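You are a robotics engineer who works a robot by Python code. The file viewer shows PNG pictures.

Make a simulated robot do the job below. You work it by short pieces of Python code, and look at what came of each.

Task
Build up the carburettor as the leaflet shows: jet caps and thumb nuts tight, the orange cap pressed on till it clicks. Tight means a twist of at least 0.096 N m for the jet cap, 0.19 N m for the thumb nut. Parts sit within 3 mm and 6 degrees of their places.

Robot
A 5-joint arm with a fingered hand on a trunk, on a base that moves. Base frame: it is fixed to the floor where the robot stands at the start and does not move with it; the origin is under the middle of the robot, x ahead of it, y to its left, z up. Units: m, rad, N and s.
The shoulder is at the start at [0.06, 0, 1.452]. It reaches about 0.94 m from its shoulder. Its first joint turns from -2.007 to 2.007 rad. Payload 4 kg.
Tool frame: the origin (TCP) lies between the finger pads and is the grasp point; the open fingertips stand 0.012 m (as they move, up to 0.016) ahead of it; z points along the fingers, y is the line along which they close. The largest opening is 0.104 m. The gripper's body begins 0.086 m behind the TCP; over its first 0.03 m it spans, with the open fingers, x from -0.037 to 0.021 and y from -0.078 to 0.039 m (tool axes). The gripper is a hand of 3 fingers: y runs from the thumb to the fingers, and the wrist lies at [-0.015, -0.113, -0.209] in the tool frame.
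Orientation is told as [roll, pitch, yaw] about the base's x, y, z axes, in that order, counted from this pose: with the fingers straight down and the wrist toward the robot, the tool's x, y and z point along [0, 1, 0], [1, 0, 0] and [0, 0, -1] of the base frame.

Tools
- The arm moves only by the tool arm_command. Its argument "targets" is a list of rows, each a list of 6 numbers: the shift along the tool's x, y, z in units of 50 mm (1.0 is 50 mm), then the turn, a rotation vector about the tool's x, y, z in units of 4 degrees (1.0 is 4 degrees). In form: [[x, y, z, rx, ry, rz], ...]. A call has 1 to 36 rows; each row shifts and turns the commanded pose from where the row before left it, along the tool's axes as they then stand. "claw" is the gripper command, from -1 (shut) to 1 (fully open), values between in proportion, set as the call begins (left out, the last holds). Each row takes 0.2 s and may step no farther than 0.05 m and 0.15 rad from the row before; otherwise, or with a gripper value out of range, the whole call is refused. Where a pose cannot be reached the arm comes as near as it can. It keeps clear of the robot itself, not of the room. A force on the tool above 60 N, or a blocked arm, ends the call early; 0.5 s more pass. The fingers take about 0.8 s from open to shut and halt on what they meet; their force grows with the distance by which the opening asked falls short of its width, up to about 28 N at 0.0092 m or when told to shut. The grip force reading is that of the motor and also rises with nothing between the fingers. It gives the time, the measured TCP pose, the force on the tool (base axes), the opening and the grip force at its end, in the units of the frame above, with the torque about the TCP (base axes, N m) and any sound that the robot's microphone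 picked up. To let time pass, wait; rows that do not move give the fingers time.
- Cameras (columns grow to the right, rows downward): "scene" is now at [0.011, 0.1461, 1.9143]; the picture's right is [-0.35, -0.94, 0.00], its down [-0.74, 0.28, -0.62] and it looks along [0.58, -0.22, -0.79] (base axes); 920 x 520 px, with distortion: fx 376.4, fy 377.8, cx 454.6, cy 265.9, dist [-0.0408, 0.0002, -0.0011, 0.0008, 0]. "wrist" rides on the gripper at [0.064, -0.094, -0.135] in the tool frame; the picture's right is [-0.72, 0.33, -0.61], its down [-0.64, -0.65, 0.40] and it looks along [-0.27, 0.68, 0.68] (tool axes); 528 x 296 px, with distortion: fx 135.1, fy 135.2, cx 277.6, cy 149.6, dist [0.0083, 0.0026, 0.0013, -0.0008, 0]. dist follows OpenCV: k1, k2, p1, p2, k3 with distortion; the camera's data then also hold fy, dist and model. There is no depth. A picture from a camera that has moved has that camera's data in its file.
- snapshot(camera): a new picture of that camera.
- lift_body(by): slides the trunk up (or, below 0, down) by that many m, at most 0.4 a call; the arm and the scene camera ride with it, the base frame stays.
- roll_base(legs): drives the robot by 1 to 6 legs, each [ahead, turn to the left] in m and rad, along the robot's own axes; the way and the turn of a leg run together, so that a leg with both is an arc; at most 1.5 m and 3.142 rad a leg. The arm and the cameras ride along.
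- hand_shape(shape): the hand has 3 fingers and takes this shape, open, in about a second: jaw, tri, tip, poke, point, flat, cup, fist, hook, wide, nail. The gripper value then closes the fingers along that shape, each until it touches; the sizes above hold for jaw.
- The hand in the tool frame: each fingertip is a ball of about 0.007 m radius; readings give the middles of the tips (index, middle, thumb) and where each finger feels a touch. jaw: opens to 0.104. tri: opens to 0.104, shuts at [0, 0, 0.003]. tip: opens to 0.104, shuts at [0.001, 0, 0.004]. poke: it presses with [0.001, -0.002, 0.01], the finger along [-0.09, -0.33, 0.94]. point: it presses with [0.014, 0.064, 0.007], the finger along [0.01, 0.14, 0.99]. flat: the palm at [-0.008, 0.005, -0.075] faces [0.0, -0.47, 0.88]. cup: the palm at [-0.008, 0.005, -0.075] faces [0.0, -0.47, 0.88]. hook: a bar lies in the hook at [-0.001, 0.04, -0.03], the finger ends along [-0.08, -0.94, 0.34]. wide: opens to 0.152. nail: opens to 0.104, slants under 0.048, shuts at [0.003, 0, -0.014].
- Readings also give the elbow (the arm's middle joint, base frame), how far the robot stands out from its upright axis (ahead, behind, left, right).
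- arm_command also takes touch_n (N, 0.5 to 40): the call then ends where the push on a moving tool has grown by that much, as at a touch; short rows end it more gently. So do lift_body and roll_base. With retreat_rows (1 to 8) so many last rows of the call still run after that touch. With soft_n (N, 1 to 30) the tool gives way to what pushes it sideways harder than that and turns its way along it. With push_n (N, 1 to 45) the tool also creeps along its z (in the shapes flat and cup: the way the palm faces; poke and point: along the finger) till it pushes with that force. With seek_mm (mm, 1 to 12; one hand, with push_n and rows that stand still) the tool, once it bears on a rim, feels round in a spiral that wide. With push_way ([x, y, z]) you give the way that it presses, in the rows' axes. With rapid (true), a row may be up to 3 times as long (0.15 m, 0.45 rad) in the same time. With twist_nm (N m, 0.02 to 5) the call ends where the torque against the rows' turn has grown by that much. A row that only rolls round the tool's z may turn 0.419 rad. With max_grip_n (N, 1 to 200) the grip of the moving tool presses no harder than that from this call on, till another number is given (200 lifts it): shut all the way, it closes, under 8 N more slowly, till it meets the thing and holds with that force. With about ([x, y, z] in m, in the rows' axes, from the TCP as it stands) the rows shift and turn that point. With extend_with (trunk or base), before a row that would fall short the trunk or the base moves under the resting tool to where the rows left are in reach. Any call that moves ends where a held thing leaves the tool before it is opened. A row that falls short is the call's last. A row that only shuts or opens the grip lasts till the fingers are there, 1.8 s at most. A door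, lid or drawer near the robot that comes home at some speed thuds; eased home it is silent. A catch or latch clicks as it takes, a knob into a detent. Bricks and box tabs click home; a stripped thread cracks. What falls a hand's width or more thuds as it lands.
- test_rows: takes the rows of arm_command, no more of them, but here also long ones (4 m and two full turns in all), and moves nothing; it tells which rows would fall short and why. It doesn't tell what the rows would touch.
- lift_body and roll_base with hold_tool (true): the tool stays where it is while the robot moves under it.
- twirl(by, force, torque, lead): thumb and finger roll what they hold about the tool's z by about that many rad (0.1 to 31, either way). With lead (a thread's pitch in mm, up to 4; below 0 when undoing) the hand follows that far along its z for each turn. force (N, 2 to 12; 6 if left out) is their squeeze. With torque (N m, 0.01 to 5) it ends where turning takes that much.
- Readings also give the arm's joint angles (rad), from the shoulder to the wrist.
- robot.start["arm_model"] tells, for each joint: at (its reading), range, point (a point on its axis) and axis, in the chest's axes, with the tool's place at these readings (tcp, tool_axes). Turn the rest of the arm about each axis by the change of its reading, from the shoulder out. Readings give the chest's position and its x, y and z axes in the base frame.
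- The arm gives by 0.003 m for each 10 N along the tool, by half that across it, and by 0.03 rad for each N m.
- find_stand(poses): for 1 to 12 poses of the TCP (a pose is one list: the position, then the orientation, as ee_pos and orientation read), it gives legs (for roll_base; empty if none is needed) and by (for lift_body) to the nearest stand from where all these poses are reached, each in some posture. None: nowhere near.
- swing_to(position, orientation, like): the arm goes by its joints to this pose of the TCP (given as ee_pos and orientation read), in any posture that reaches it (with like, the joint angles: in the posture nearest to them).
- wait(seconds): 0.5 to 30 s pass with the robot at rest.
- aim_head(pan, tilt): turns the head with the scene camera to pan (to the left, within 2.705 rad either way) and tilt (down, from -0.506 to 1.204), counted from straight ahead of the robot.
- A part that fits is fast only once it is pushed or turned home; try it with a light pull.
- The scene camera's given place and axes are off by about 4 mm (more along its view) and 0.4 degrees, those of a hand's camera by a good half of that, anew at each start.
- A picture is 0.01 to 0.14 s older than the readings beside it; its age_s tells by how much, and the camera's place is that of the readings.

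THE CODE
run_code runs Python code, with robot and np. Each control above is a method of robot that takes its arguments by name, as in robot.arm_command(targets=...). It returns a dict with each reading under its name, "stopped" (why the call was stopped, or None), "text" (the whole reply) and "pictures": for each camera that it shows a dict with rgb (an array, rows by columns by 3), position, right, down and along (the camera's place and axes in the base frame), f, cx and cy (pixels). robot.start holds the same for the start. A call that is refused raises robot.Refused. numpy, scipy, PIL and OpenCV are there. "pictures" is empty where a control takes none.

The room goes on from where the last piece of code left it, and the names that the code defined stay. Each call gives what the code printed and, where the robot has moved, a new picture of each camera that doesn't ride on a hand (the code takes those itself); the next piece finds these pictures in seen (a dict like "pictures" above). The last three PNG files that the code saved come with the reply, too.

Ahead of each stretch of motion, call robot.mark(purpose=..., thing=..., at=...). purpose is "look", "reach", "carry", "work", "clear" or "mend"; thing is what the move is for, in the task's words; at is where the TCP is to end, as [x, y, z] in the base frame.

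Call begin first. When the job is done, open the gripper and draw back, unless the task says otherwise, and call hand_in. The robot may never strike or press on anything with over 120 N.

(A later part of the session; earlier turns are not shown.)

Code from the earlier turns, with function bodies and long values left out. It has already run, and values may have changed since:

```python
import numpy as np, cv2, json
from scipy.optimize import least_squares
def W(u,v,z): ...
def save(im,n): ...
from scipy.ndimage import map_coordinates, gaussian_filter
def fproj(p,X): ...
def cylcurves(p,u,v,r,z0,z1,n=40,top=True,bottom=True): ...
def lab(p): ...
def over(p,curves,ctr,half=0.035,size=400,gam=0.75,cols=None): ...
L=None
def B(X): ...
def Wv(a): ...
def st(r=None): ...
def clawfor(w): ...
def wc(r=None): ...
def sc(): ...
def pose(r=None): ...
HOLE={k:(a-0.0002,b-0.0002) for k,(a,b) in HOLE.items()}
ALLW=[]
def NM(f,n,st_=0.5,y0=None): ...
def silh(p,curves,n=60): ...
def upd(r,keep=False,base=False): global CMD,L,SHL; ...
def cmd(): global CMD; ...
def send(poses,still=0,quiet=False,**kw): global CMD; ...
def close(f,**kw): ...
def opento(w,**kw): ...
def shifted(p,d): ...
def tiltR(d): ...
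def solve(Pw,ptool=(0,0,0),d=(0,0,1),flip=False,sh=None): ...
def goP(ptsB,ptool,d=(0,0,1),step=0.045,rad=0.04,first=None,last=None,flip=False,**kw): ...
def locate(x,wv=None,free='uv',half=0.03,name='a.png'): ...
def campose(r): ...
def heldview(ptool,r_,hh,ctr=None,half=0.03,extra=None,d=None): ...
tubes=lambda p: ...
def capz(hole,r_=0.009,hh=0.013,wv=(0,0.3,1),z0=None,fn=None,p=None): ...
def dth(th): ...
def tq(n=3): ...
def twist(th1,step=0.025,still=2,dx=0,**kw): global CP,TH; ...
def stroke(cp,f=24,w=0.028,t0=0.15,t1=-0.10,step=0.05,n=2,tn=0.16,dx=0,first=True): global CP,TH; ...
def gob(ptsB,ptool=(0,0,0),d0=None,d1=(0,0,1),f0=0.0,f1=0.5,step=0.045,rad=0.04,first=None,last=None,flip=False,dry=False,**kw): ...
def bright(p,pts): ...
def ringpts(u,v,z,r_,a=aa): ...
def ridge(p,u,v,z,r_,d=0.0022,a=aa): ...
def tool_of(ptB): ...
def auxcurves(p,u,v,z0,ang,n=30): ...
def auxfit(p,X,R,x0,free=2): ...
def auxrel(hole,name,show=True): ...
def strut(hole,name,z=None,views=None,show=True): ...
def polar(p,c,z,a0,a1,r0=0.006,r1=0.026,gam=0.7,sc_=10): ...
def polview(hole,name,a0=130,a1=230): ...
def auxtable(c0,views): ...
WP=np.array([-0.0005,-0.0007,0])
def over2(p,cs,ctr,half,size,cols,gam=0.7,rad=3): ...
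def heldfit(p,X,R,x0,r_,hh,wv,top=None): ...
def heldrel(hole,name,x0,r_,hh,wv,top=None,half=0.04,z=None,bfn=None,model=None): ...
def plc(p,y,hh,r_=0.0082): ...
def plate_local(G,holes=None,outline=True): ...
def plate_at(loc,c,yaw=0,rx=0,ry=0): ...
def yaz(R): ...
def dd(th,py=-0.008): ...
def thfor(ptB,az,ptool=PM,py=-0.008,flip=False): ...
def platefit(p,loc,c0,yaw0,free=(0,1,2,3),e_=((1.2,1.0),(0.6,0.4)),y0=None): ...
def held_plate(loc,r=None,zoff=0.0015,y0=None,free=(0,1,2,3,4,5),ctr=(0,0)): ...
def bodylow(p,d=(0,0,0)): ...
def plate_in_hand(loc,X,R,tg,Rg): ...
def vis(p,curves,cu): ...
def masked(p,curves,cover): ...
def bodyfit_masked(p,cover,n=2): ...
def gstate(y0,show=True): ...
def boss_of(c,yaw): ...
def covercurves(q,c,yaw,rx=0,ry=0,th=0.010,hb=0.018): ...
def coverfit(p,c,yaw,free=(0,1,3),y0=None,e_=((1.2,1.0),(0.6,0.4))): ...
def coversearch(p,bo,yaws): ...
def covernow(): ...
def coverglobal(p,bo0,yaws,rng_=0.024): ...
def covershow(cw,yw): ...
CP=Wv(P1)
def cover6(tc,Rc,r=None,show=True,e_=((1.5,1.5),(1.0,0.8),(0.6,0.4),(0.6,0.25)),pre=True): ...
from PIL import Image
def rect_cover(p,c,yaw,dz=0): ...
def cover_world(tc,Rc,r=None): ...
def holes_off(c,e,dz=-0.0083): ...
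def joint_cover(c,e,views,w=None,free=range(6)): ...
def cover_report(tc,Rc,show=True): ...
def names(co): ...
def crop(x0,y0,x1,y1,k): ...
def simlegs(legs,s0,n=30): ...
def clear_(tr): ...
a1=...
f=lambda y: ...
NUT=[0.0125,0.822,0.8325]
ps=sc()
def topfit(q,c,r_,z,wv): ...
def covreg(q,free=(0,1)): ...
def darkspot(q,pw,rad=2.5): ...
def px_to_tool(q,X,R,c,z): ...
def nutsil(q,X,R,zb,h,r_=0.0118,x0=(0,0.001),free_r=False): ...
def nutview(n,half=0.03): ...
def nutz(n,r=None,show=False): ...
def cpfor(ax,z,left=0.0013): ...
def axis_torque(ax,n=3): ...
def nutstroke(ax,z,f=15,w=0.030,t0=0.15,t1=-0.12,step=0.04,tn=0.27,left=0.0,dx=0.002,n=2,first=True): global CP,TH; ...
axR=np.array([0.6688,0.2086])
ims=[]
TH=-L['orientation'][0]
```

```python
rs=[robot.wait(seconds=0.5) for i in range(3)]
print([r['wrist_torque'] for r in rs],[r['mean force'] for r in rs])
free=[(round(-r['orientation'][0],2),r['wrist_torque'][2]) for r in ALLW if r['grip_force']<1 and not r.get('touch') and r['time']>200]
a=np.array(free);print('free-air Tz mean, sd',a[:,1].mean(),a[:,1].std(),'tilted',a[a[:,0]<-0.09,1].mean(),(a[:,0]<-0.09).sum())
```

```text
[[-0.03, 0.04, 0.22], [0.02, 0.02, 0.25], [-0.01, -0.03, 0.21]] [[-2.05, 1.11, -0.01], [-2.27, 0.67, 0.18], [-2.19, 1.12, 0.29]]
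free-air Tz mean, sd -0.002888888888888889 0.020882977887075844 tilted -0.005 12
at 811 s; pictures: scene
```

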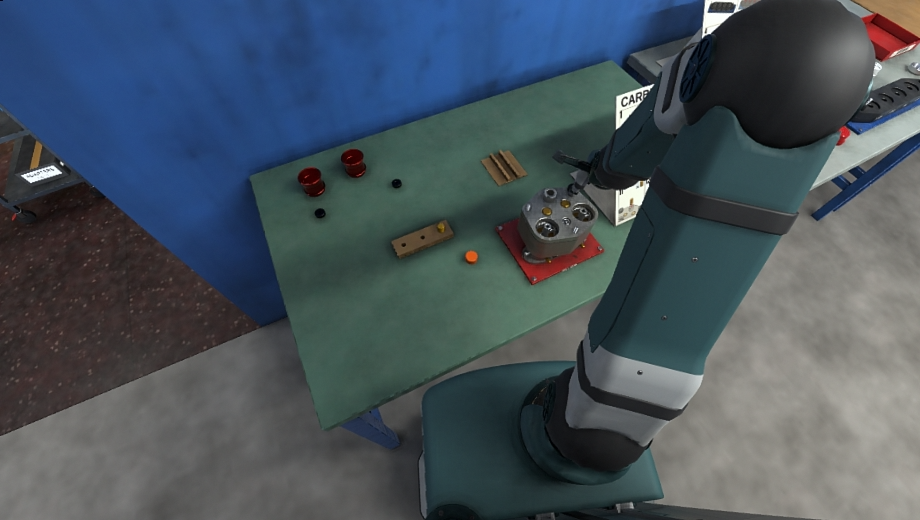

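```python
robot.mark(purpose='clear',thing='thumb nut',at=[float(a) for a in W(0.665,0.215,0.975)])
opento(0.034,quiet=True,max_grip_n=8)
kR=len(ALLW)-1
robot.mark(purpose='reach',thing='thumb nut',at=[float(a) for a in W(0.3478,0.491,0.835)])
c_=B(cmd()[0])
gob([[c_[0],c_[1],0.985],[0.55,0.32,0.985],[0.3482,0.4915,0.90],[0.3482,0.4915,0.851]],(0,0,0),d1=dd(0),f0=0.1,f1=0.6,step=0.045,rad=0.04,first=0.01,last=0.01,still=1)
NUT=[0.0116,0.822,0.8332]
on=locate([0.3485,0.4912]+NUT,wv=[-1,0,0])
ps=sc();p=wc()
a1=np.array(Image.open('a.png'))
save(np.vstack([a1,np.hstack([over(ps,[],W(*HOLE['studR'],0.935),0.03,800,gam=0.6),over(wc(ALLW[kR]),[],W(*HOLE['studR'],0.935),0.03,800,gam=0.6)])]),'a.png')
```

```text
Traceback (most recent call last):
  File "code242", line 6, in <module>
    gob([[c_[0],c_[1],0.985],[0.55,0.32,0.985],[0.3482,0.4915,0.90],[0.3482,0.4915,0.851]],(0,0,0),d1=dd(0),f0=0.1,f1=0.6,step=0.045,rad=0.04,first=0.01,last=0.01,still=1)
    ~~~^^^^^^^^^^^^^^^^^^^^^^^^^^^^^^^^^^^^^^^^^^^^^^^^^^^^^^^^^^^^^^^^^^^^^^^^^^^^^^^^^^^^^^^^^^^^^^^^^^^^^^^^^^^^^^^^^^^^^^^^^^^^^^^^^^^^^^^^^^^^^^^^^^^^^^^^^^^^^^^^^^^^
  File "code119", line 11, in gob
    return send(ps,**kw)
  File "code54", line 25, in send
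    r=robot.arm_command(targets=rows,**kw)
Refused: row 5 steps farther than a row can; nothing moved
at 813 s; pictures: scene
```

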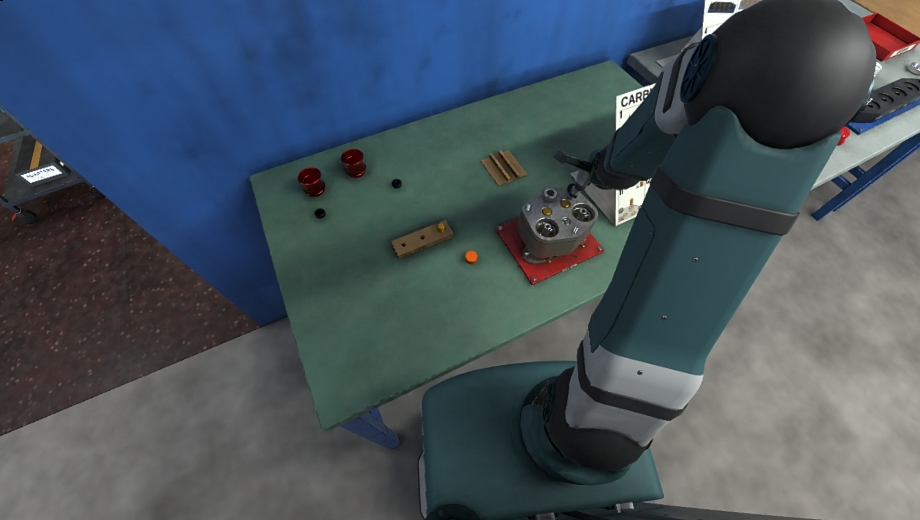

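```python
gob([[c_[0],c_[1],0.985],[0.55,0.32,0.985],[0.3482,0.4915,0.90],[0.3482,0.4915,0.851]],(0,0,0),d1=dd(0),f0=0.0,f1=0.9,step=0.042,rad=0.04,first=0.01,last=0.01,still=1)
NUT=[0.0116,0.822,0.8332]
on=locate([0.3485,0.4912]+NUT,wv=[-1,0,0])
ps=sc();p=wc()
a1=np.array(Image.open('a.png'))
save(np.vstack([a1,np.hstack([over(ps,[],W(*HOLE['studR'],0.935),0.03,800,gam=0.6),over(wc(ALLW[kR]),[],W(*HOLE['studR'],0.935),0.03,800,gam=0.6)])]),'a.png')
```

```text
t=819.0 tcp=[346.3 491.9 852.1] ori=[0.002, -0.007, 0.276] F=[-0.1  0.  -0.4] T=[-0.01, -0.01, 0.0] w=0.0356 g=0.1 stop=None 
   rows 16 pose [346.5 492.1 852.6] cmd [348.2 491.5 851. ] meanF  tips [[-0.0005, 0.0239, 0.0036], [-0.0092, -0.0034, -0.0471], [0.0001, -0.0257, 0.0032]]
fit [349.1 491.9  11.6 822.  833.2] in tool [-2.5 -0.6 25.4] by commanded pose [350.7 491.1 825.6]
at 819 s; pictures: scene, a.png
```

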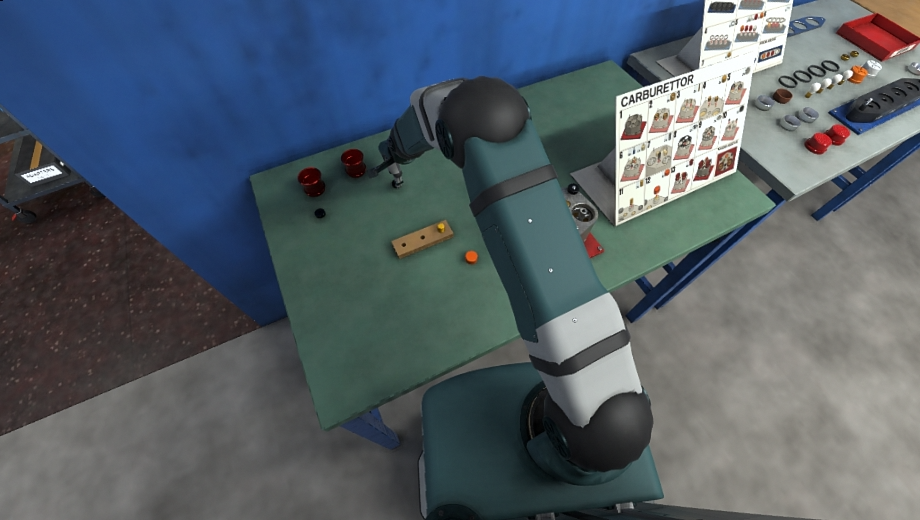

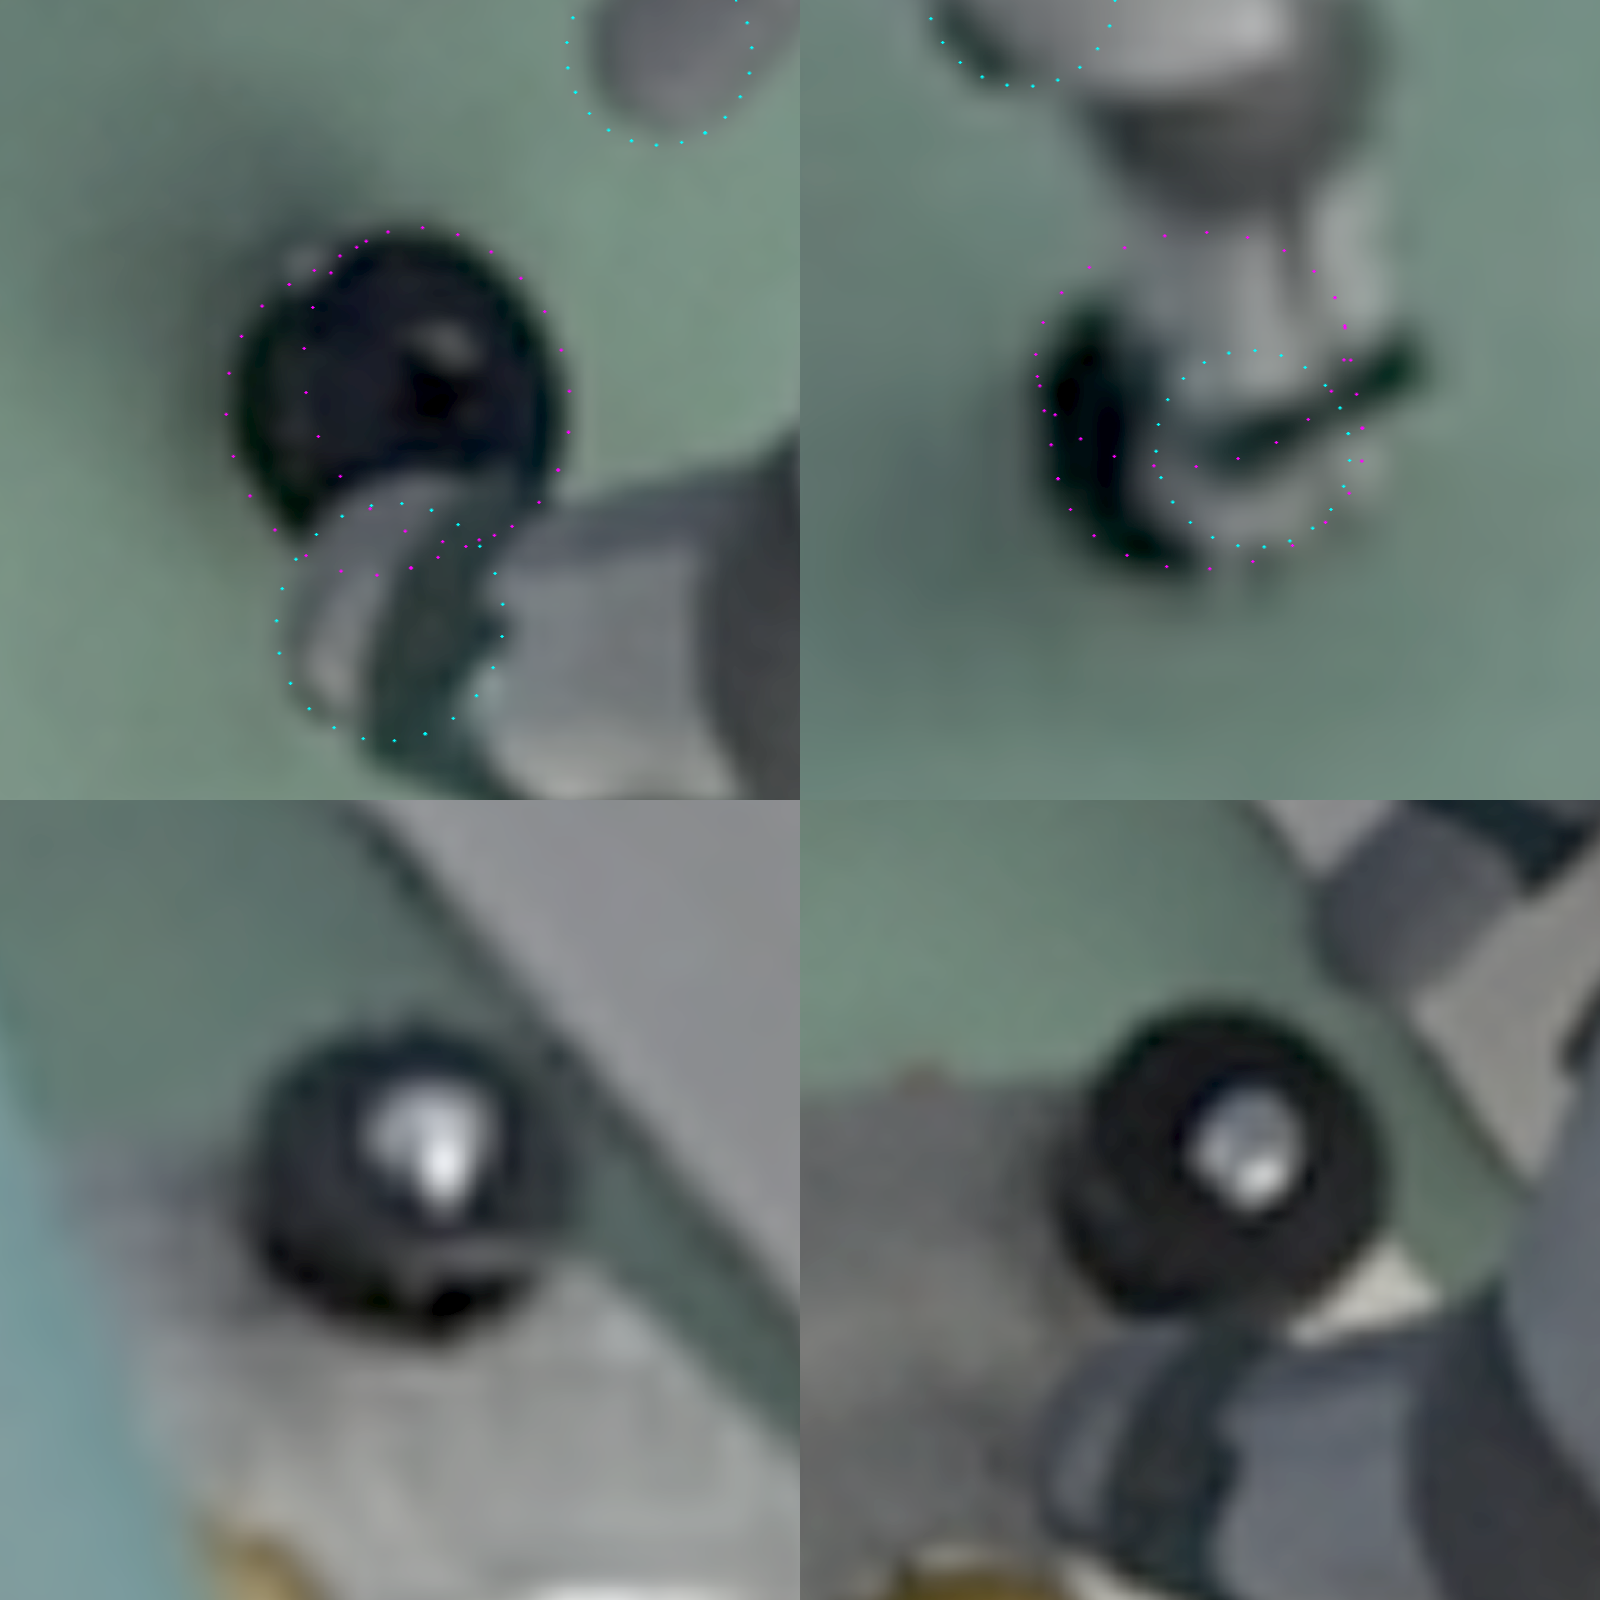

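```python
def silscore(q,cu,mask=None,e=0.7):
    s_,nn=silh(q,cu);F=-lab(q)[...,0];ok=np.ones(len(s_),bool) if mask is None else mask(s_)
    a=s_-e*nn;b=s_+e*nn;g=map_coordinates(F,[a[:,1],a[:,0]],order=1)-map_coordinates(F,[b[:,1],b[:,0]],order=1)
    return np.mean(np.sqrt(np.maximum(g[ok],0)+1))
def tipmask(r):
    p=wc(r);X,R=campose(r);tips=np.array(r['fingertips'])
    cs=[(fproj(p,X+R@t),rp) for t,rp in((tips[0],6.5),(tips[2],9.5),(tips[2]+[0,-0.003,-0.008],10),(tips[2]+[0,-0.006,-0.016],11))]
    return lambda s_:np.all([np.linalg.norm(s_-c,axis=1)>rp for c,rp in cs],0)
# seated nut: free u,v,r,h with top fixed -> h ; then axis fixed -> z0,z1
for nm,r in (('after',ALLW[kR]),('twirl2',[r for r in ALLW if r['time']==752.6][0]),('twirl1',[r for r in ALLW if r['time']==716.5][0])):
    p=wc(r);d=covreg(p);q=shifted(p,d);m=tipmask(r);c=HOLE['studR']
    y=NM(lambda y:-silscore(q,cylcurves(q,c[0]+y[3]*1e-3*0.79,c[1]-y[3]*1e-3*0.2,0.0116+y[0]*1e-3,0.932+y[1]*1e-3,0.942+y[2]*1e-3,n=60),m)+0.02*y[3]**2,4,1.0)
    print(nm,'r,z0,z1',np.round([11.6+y[0],932+y[1],942+y[2],y[3]],1))
# table nuts, same estimator
for nm,r,c in (('nut1',L,(0.3491,0.4919)),('nut3',[r for r in ALLW if r['time']==692.1][0],(0.2827,0.2488))):
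    q=wc(r);m=tipmask(r)
    y=NM(lambda y:-silscore(q,cylcurves(q,c[0]+y[2]*1e-3,c[1]+y[3]*1e-3,0.0116+y[0]*1e-3,0.822,0.833+y[1]*1e-3,n=60),m),4,1.0)
    print(nm,'r,h',np.round([11.6+y[0],11+y[1]],1),np.round(y[2:],1))
# triangulate the table nuts' top hole over many wrist views
def tri_hole(c,ids):
    obs=[]
    for i in ids:
        q=wc(ALLW[i])
        try: obs.append((q,darkspot(q,W(c[0],c[1],0.833),2.0)))
        except Exception: pass
    so=least_squares(lambda y:np.concatenate([(fproj(q,W(*y))-px)*np.dot(W(*y)-q['position'],q['along'])/q['f'] for q,px in obs]),[c[0],c[1],0.833],x_scale=0.001);return np.round(so.x*1000,1),np.round(np.std(so.fun)*1000,2)
print('nut3 hole',tri_hole((0.2815,0.248),[12,13,25,24,44,63]))
ims=[]
for i in (44,63,198):
    q=wc(ALLW[i]);ims.append(over(q,[],W(0.2815,0.248,0.827),0.03,600,gam=0.4))
save(np.hstack(ims),'a.png')
```

```text
after r,z0,z1 [ 12.  933.1 943.2  -1.5]
twirl2 r,z0,z1 [ 12.5 935.1 942.4  -1.2]
twirl1 r,z0,z1 [ 12.5 937.7 945.4  -1.2]
nut1 r,h [12.3  9. ] [0.9 0.5]
nut3 r,h [11.9  9.4] [-0.1  0.8]
nut3 hole (array([281.7, 247.9, 833.3]), np.float64(0.85))
at 819 s; pictures: a.png
```

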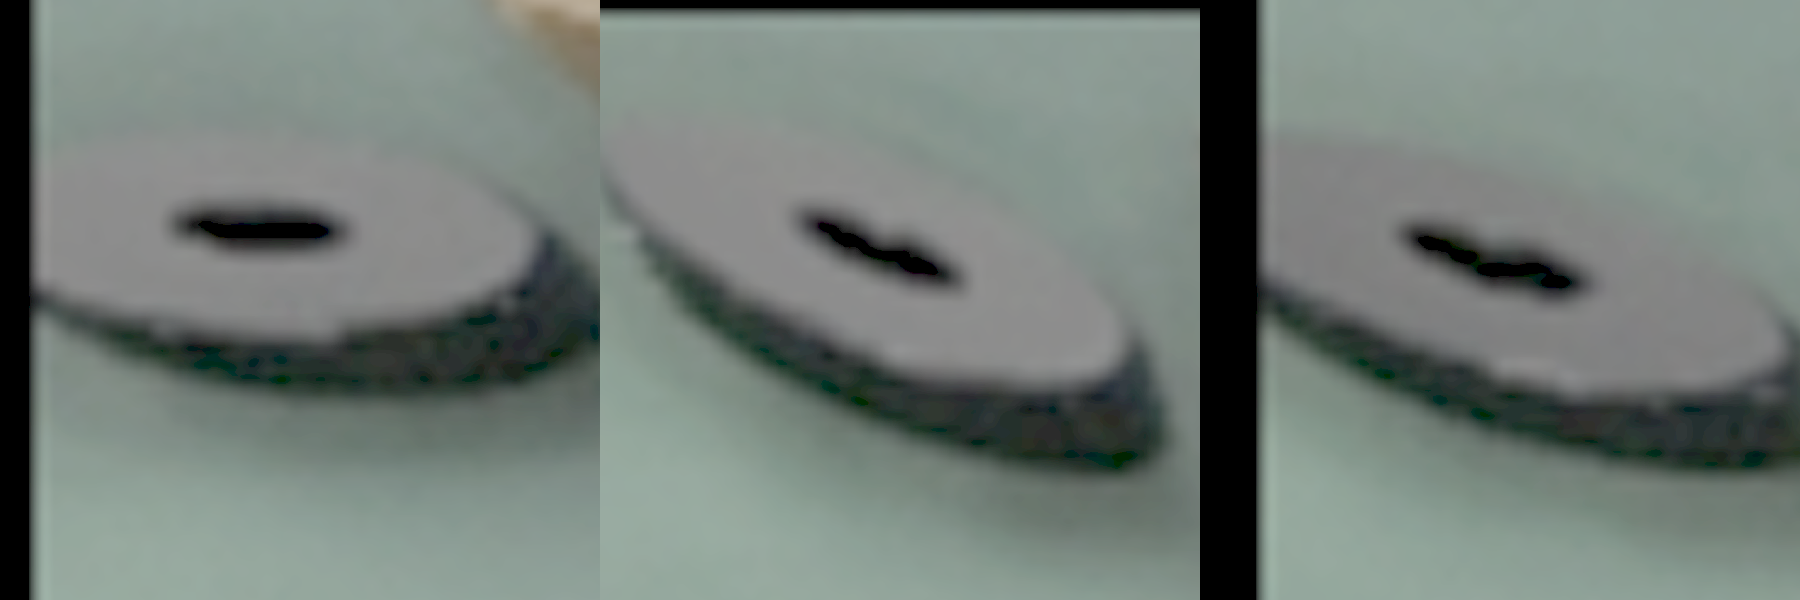

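```python
goP([[on[0]-0.0004,on[1],0.8342]],WP,dd(0),step=0.008,last=0.003,touch_n=2.0)
close(8)
print(L.get('touch'))
assert 0.017<L['gripper_width']<0.025 and L['grip_force']>5
zpick=B(pose()[0])[2]
sL=np.array(HOLE['studL'])+[0.0004,0.0]
NP=np.array([0.0004,-0.0008,0])
robot.mark(purpose='carry',thing='thumb nut',at=[float(a) for a in W(sL[0],sL[1],0.948)])
c_=B(cmd()[0])
goP([[c_[0]+0.002,c_[1]-0.003,0.88],[0.50,0.275,0.985],[sL[0]-0.004,sL[1]+0.005,0.985],[sL[0],sL[1],0.9645]],NP,dd(0),step=0.045,rad=0.04,first=0.008,last=0.008,still=1)
print(L.get('touch'))
def nutrel(n):
    p=wc();X,R=campose(L);d=covreg(p)
    t=R.T@(Wv(np.r_[HOLE[n],0.9446]+d*1e-3)-X)
    tips=np.array(L['fingertips']);tch=L['touch'];mid=(np.array(tch[0])+np.array(tch[2]))/2
    xy,rr,cu=nutsil(p,X,R,0.0105,0.009,r_=0.012,x0=(-0.0005,-0.0005));c=darkspot(p,X+R@[xy[0],xy[1],0.0015]);h=px_to_tool(p,X,R,c,0.0017)
    print('stud in tool',np.round(t*1000,1),'reg',np.round(d,1),'| nut: sil',np.round(xy*1000,1),'hole',np.round(h*1000,1),'touch mid',np.round(mid*1000,1),'tips mid',np.round((tips[0]+tips[2])*500,1))
    q=shifted(p,d)
    save(np.hstack([over(p,cu+[c_+(Wv(d*1e-3)-Wv([0,0,0])) for c_ in cylcurves(q,*HOLE[n],0.003,0.9286,0.9446,n=14)],X+R@[0,0,0.012],0.035,800,gam=0.6),over(sc(),[],W(*HOLE[n],0.945),0.045,800,gam=0.6)]),'a.png')
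    return t,xy,h,mid
t,xy,h,mid=nutrel('studL')
```

```text
t=820.2 tcp=[349.6 492.7 835. ] ori=[0.002, -0.006, 0.274] F=[ 1.1 -0.6  0.9] T=[0.02, 0.04, 0.01] w=0.0356 g=0.0 stop=None 
   rows 4 pose [349.7 492.8 834.4] cmd [349.8 491.8 834.2] meanF  tips [[-0.0005, 0.0239, 0.0036], [-0.0092, -0.0034, -0.0471], [0.0001, -0.0257, 0.0032]]
t=821.7 tcp=[349.6 492.8 835.1] ori=[0.002, -0.006, 0.274] F=[1.  0.9 0. ] T=[0.03, 0.02, -0.01] w=0.0206 g=8.1 stop=None {'touch': [[-0.0009, 0.0118, 0.0027], None, [-0.0001, -0.011, 0.0027]]}
   rows 1 pose [349.7 492.9 834.6] cmd [349.8 491.8 834.2] meanF [0.1 0.  0.1] tips [[0.0, 0.0171, 0.0029], [-0.0085, -0.0028, -0.0511], [0.0004, -0.0168, 0.0032]]
[[-0.0009, 0.0118, 0.0027], None, [-0.0001, -0.011, 0.0027]]
t=824.8 tcp=[552.8 208.6 964.3] ori=[0.004, -0.008, -0.209] F=[ 0.2  0.1 -0.4] T=[-0.01, -0.01, 0.01] w=0.021 g=7.6 stop=None {'touch': [[0.0011, 0.0117, 0.0028], None, [0.0007, -0.0111, 0.0028]]}
   rows 13 pose [553.1 208.9 964.2] cmd [553.9 208.9 964.5] meanF  tips [[0.0, 0.0171, 0.0029], [-0.008, -0.0018, -0.0594], [0.0004, -0.0168, 0.0032]]
[[0.0011, 0.0117, 0.0028], None, [0.0007, -0.0111, 0.0028]]
stud in tool [-1.2 -1.2 19.5] reg [ 1.1 -0.7  0. ] | nut: sil [0.5 1.4] hole [0.7 0.3] touch mid [0.9 0.3 2.8] tips mid [0.2 0.2 3. ]
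at 825 s; pictures: scene, a.png
```

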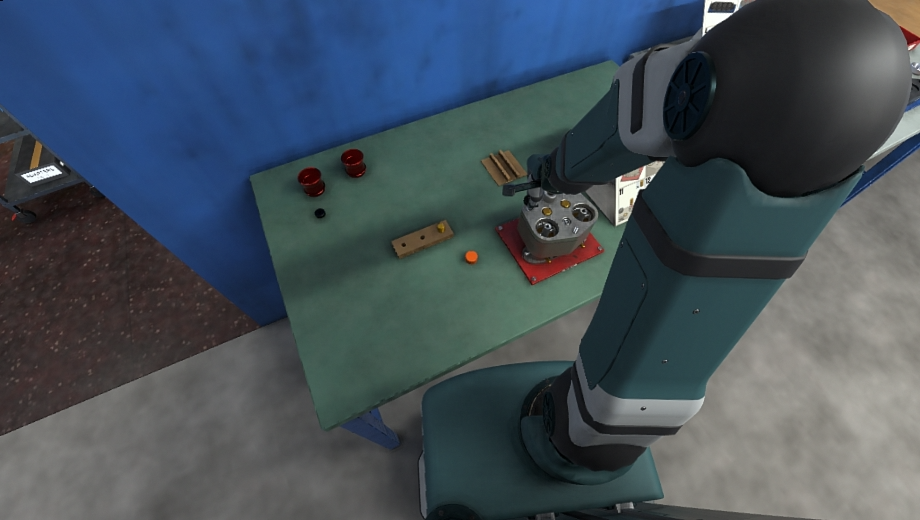

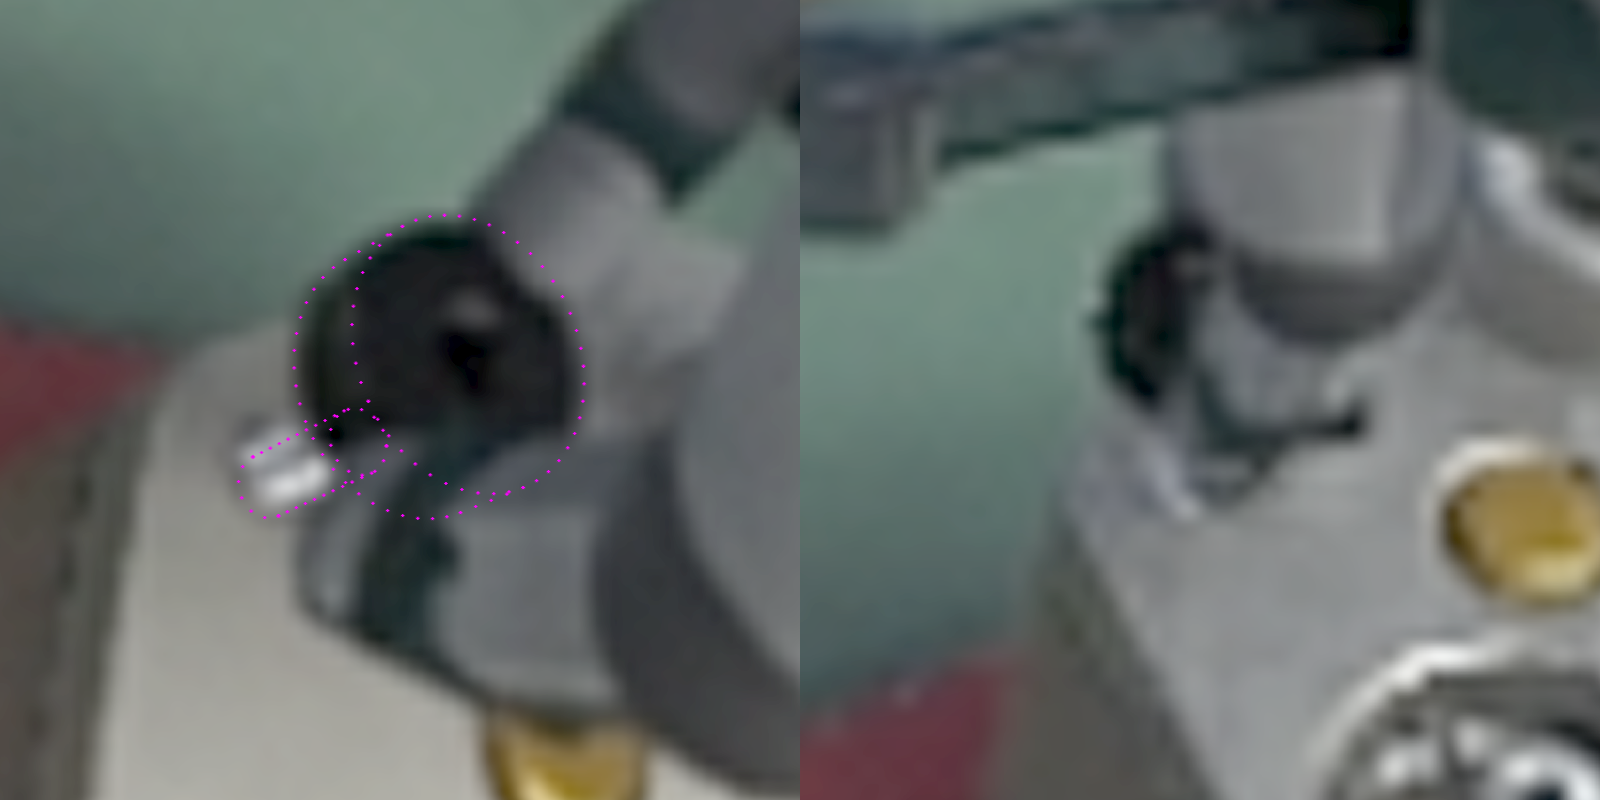

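```python
Xc,Rc_=cmd();tb=B(Xc+Rc_@[-0.0017,-0.0015,0])
ps_=[solve(W(tb[0],tb[1],z_),(0,0,0),dd(0)) for z_ in(0.962,0.9595,0.957,0.9545,0.9515,0.9485,0.945)]
send(ps_,touch_n=2.5)
print(L.get('touch'))
z=nutz('studL',show=True)
```

```text
t=826.9 tcp=[553.8 207.6 947.8] ori=[0.003, -0.008, -0.211] F=[-1.5 -0.5  0. ] T=[0.0, -0.01, 0.0] w=0.021 g=8.2 stop=stopped in row 7: the force on the tool changed by as much as was asked; the commanded pose now lies on the row's line, as far along as the tool got {'touch': [[-0.0004, 0.0116, 0.0029], None, [0.0003, -0.0107, 0.0034]]}
   rows 7 pose [553.5 207.6 947.7] cmd None meanF  tips [[-0.0007, 0.0161, 0.003], [-0.008, -0.0018, -0.0594], [0.0007, -0.0169, 0.0033]]
[[-0.0004, 0.0116, 0.0029], None, [0.0003, -0.0107, 0.0034]]
nut top 946.0 TCP z 947.6 axis in tool [ 0.3 -0.2  1.6]
at 827 s; pictures: scene, a.png
```

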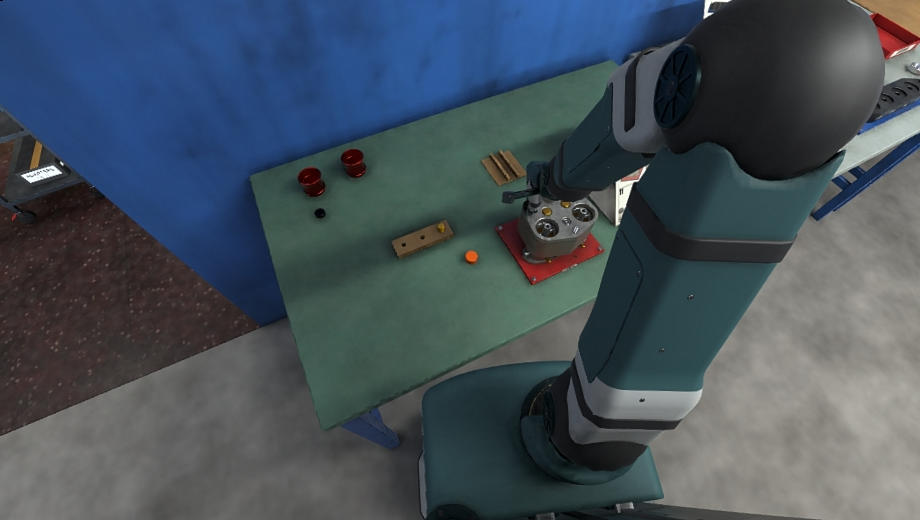

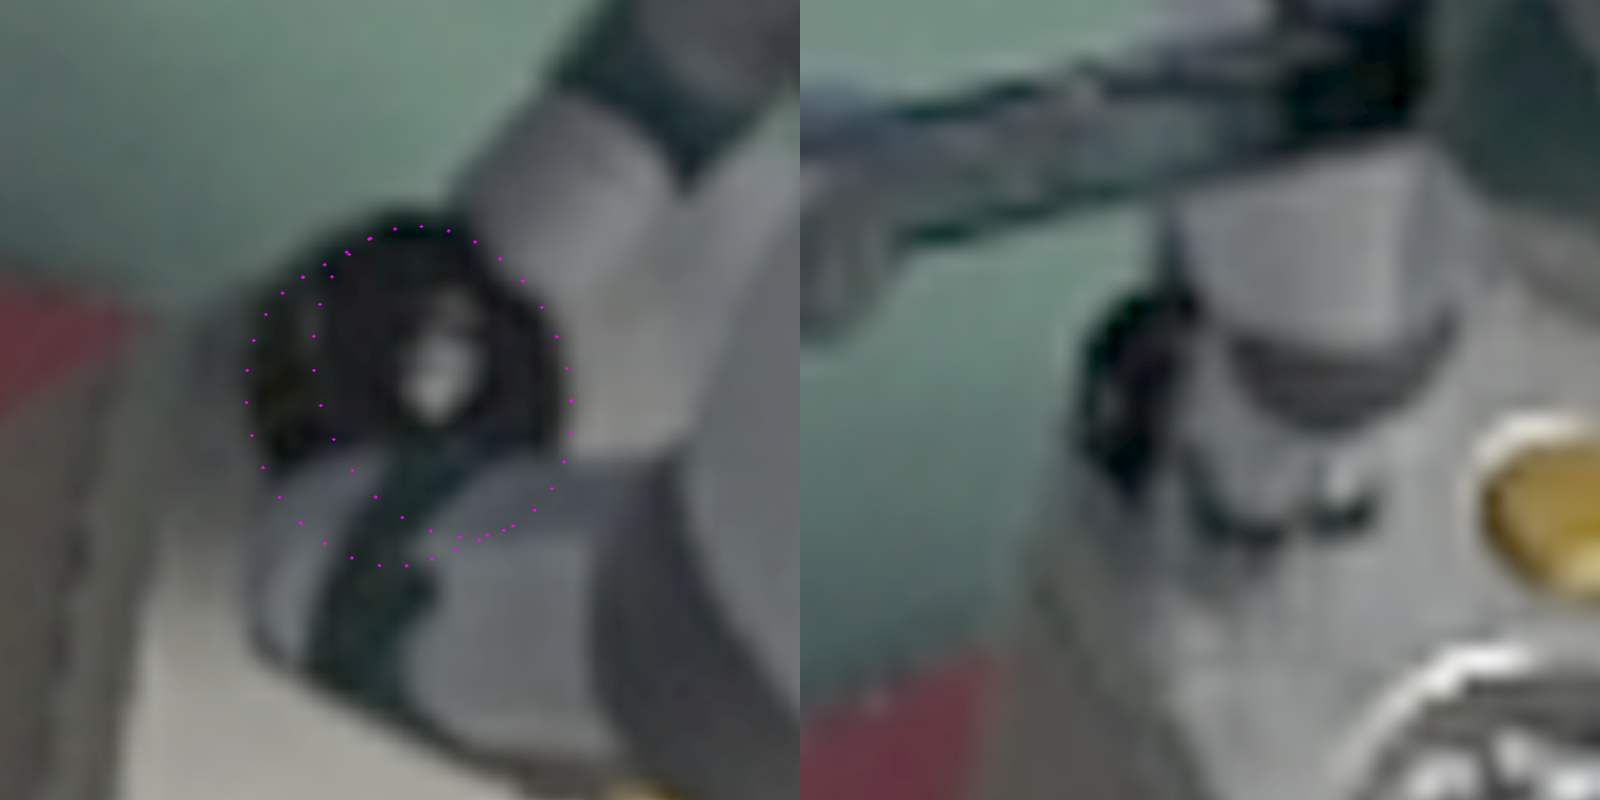

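```python
robot.mark(purpose='work',thing='thumb nut',at=[float(a) for a in W(*HOLE['studL'],0.942)])
upd(robot.twirl(by=20,force=9,lead=1.65));st();print(L['fingertips'],L.get('fingers rolled'))
z=nutz('studL',show=True)
```

```text
t=886.2 tcp=[553.5 207.3 941.1] ori=[0.003, -0.008, -0.211] F=[-0.1  0.4 -0.3] T=[0.03, 0.02, 0.0] w=0.0268 g=0.1 stop=None {'fingers rolled': 20.036, 'strokes': 30}
[[0.0088, 0.0191, 0.0024], [-0.0083, -0.0025, -0.051], [-0.0094, -0.0188, 0.0036]] 20.036
nut top 942.6 TCP z 942.7 axis in tool [ 0.2 -0.1  0.1]
at 886 s; pictures: scene, a.png
```

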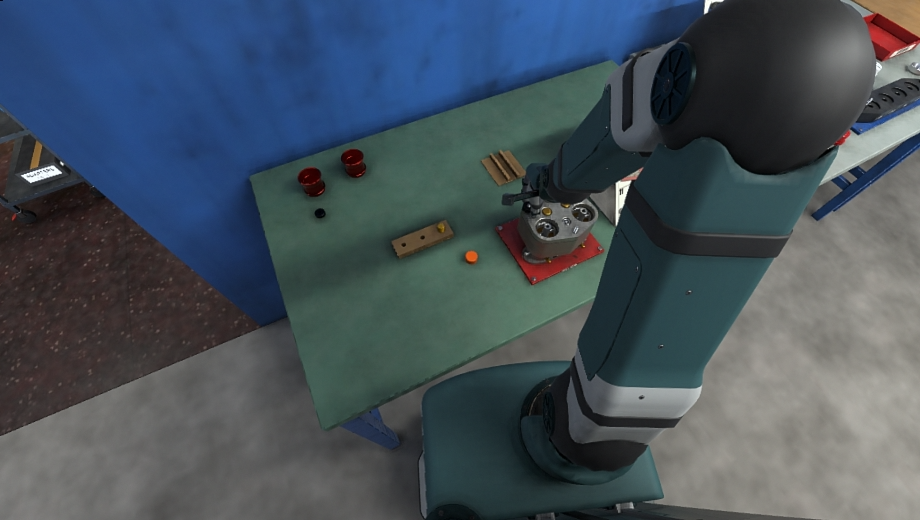

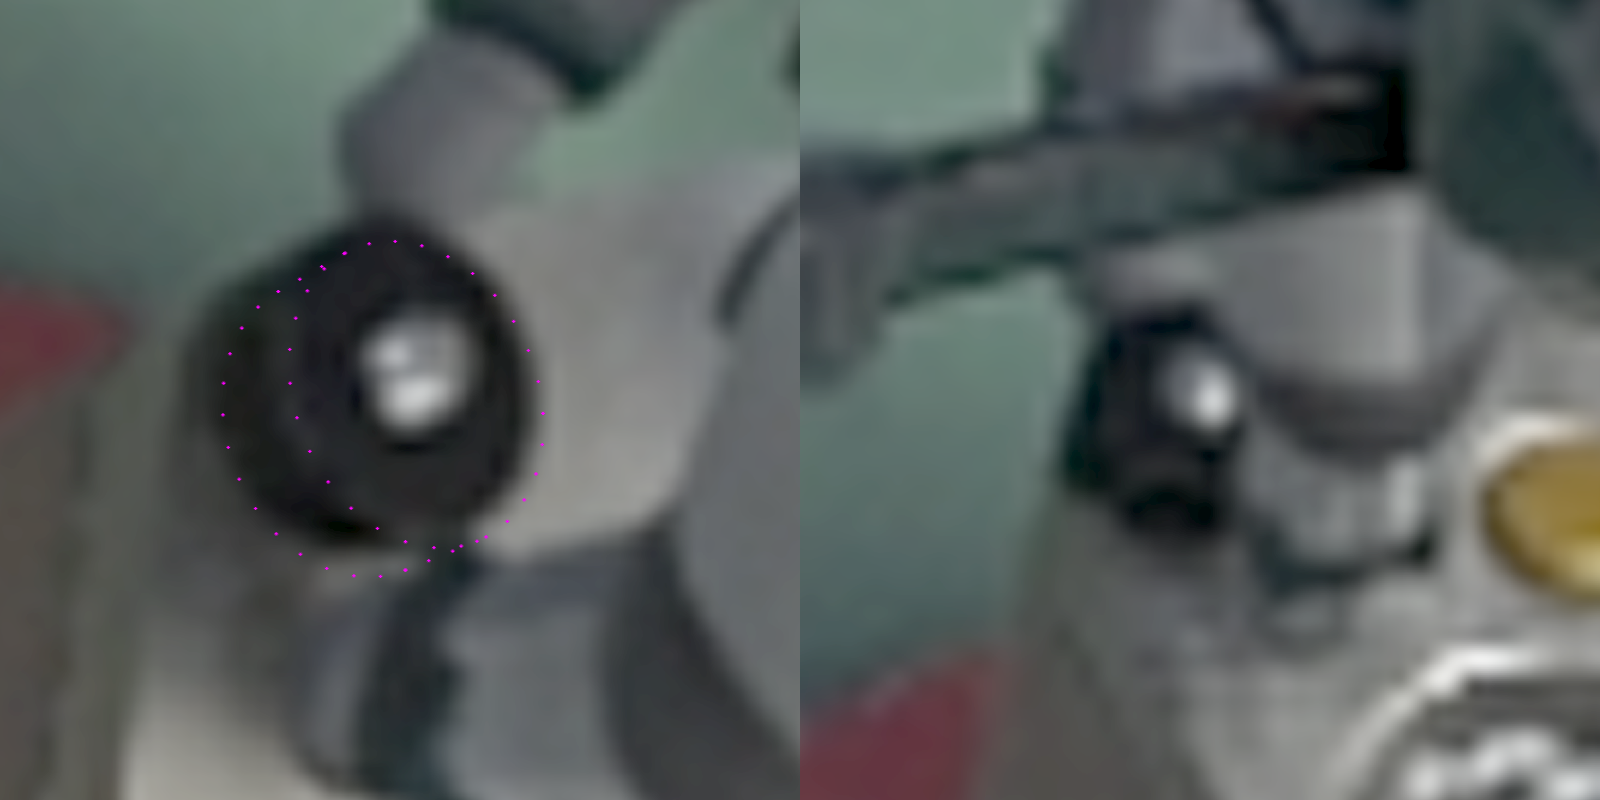

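```python
upd(robot.twirl(by=5,force=10));st();print(L['fingertips'],L.get('fingers rolled'))
z=nutz('studL',show=True)
```

```text
t=895.5 tcp=[553.5 207.8 941.4] ori=[0.003, -0.01, -0.211] F=[-0.  -0.7  0.1] T=[-0.02, 0.02, 0.0] w=0.026 g=0.0 stop=it turns too hard, or the strokes slip, at about 0.18 N m {'fingers rolled': 1.763, 'strokes': 3}
[[-0.0006, 0.022, 0.0038], [-0.0097, -0.002, -0.0514], [-0.0006, -0.0199, 0.0036]] 1.763
nut top 942.0 TCP z 942.9 axis in tool [ 0.1 -0.6  0.9]
at 895 s; pictures: scene, a.png
```

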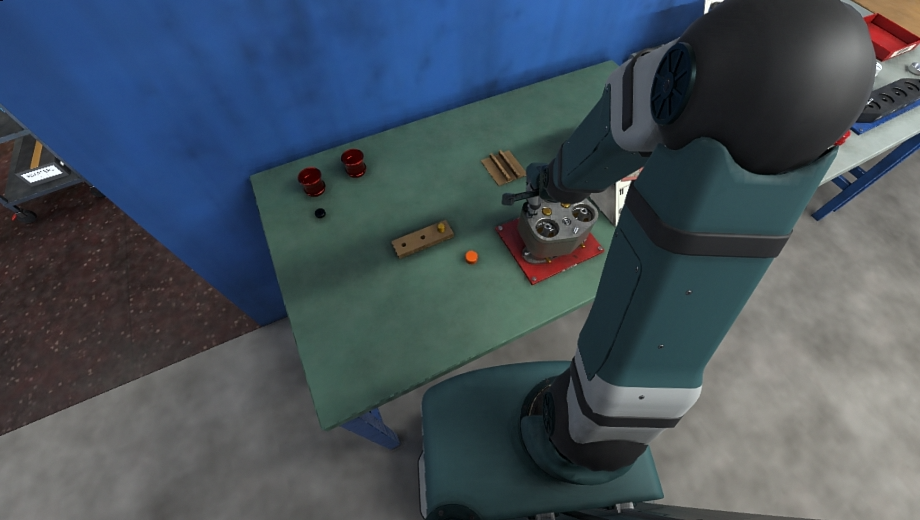

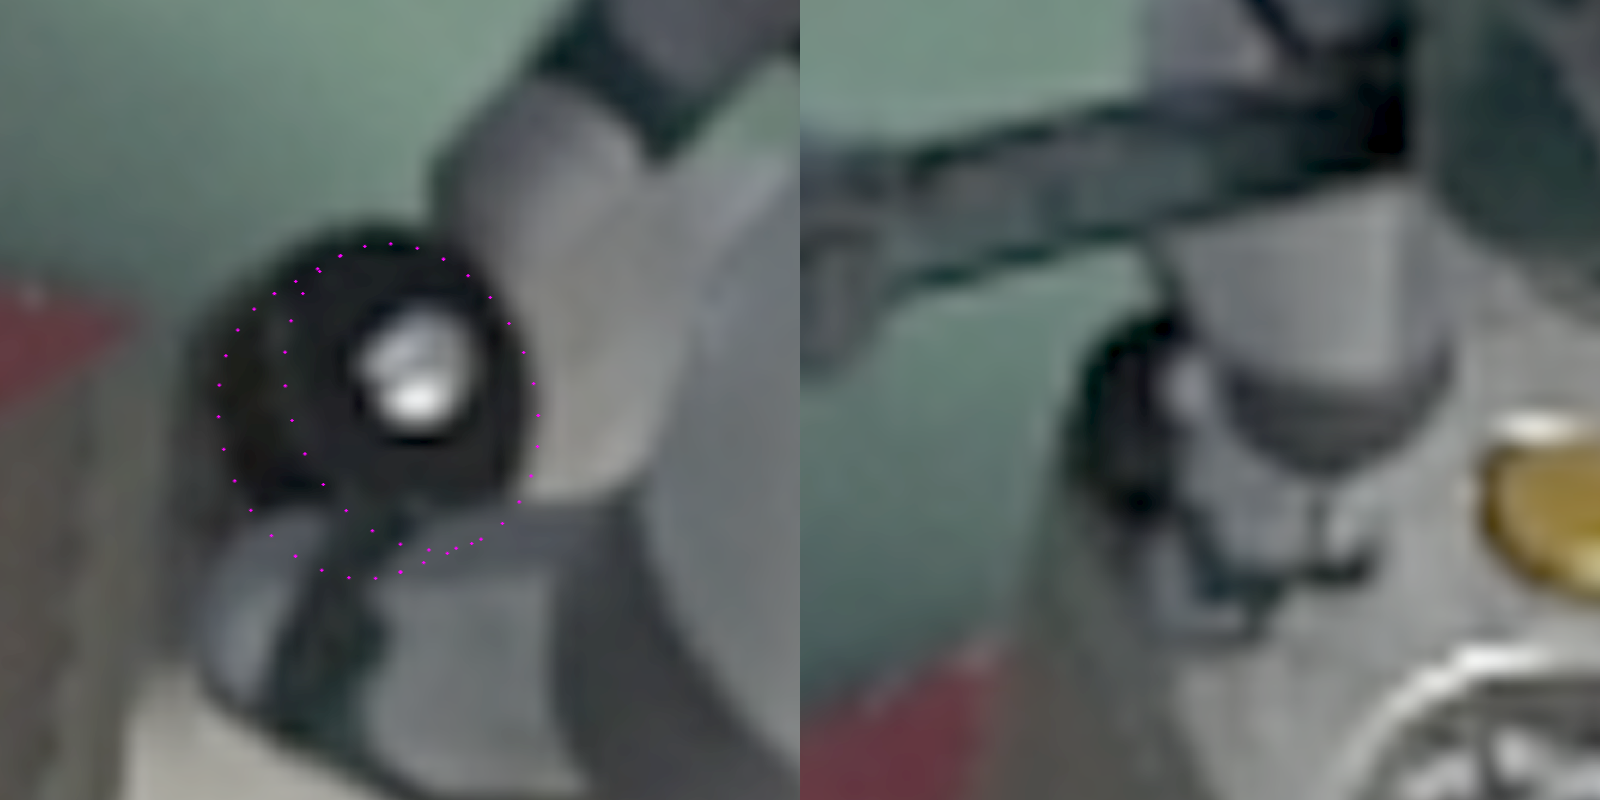

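```python
def nutstroke2(ax,z,f=17,w=0.031,t0=0.17,t1=-0.17,step=0.04,tn=0.29,left=0.0003,dx=-0.002,n=3):
    global CP,TH
    CP=Wv(cpfor(ax,z,left));twist(t0,step=0.07,still=1,quiet=True,claw=clawfor(w))
    close(9,quiet=True);X,R=pose();print('pinched: g',L['grip_force'],'axis in tool',np.round(R.T@(W(ax[0],ax[1],z)-X)*1000,1),'F',np.round(R.T@L['force'],1),np.round(np.array(L['fingertips'])*1000,1).tolist(),L.get('touch'))
    twist(t1,step=step,still=0,twist_nm=tn,dx=dx,quiet=True,max_grip_n=f);TH=-L['orientation'][0];print('theta',TH,'g',L['grip_force'],L['stopped'],L.get('sound'),L.get('touch'))
    return axis_torque(ax,n)
X,R=pose();axL=B(X+R@[0.0009,0.0004,0])[:2];print(axL*1000,B(cmd()[0])*1000)
TH=0.0
Tz=nutstroke2(axL,0.9385)
```

```text
[552.8162 208.577 ] [554.3894 207.6531 942.7274]
pinched: g 6.2 axis in tool [ 1.8 -1.5  4.3] F [-2.3 -0.6 -0.3] [[0.0, 12.5, 4.4], [-8.7, -3.7, -51.6], [-2.4, -15.4, 3.2]] [[0.0005, 0.0108, 0.0049], None, [0.0006, -0.0128, 0.0033]]
theta -0.169 g 16.9 None None [[0.002, 0.0085, 0.0029], None, [-0.0089, -0.0079, 0.001]]
Tz about axis [0.074 0.081 0.09  0.119] mean 0.091 F tool [-1.9  2.1 -1.9] axis in tool [ 3.2 -3.7  0.5] tips [[2.7, 9.3, 3.7], [-8.1, -1.9, -58.4], [-8.6, -9.2, 0.6]]
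at 902 s; pictures: scene
```

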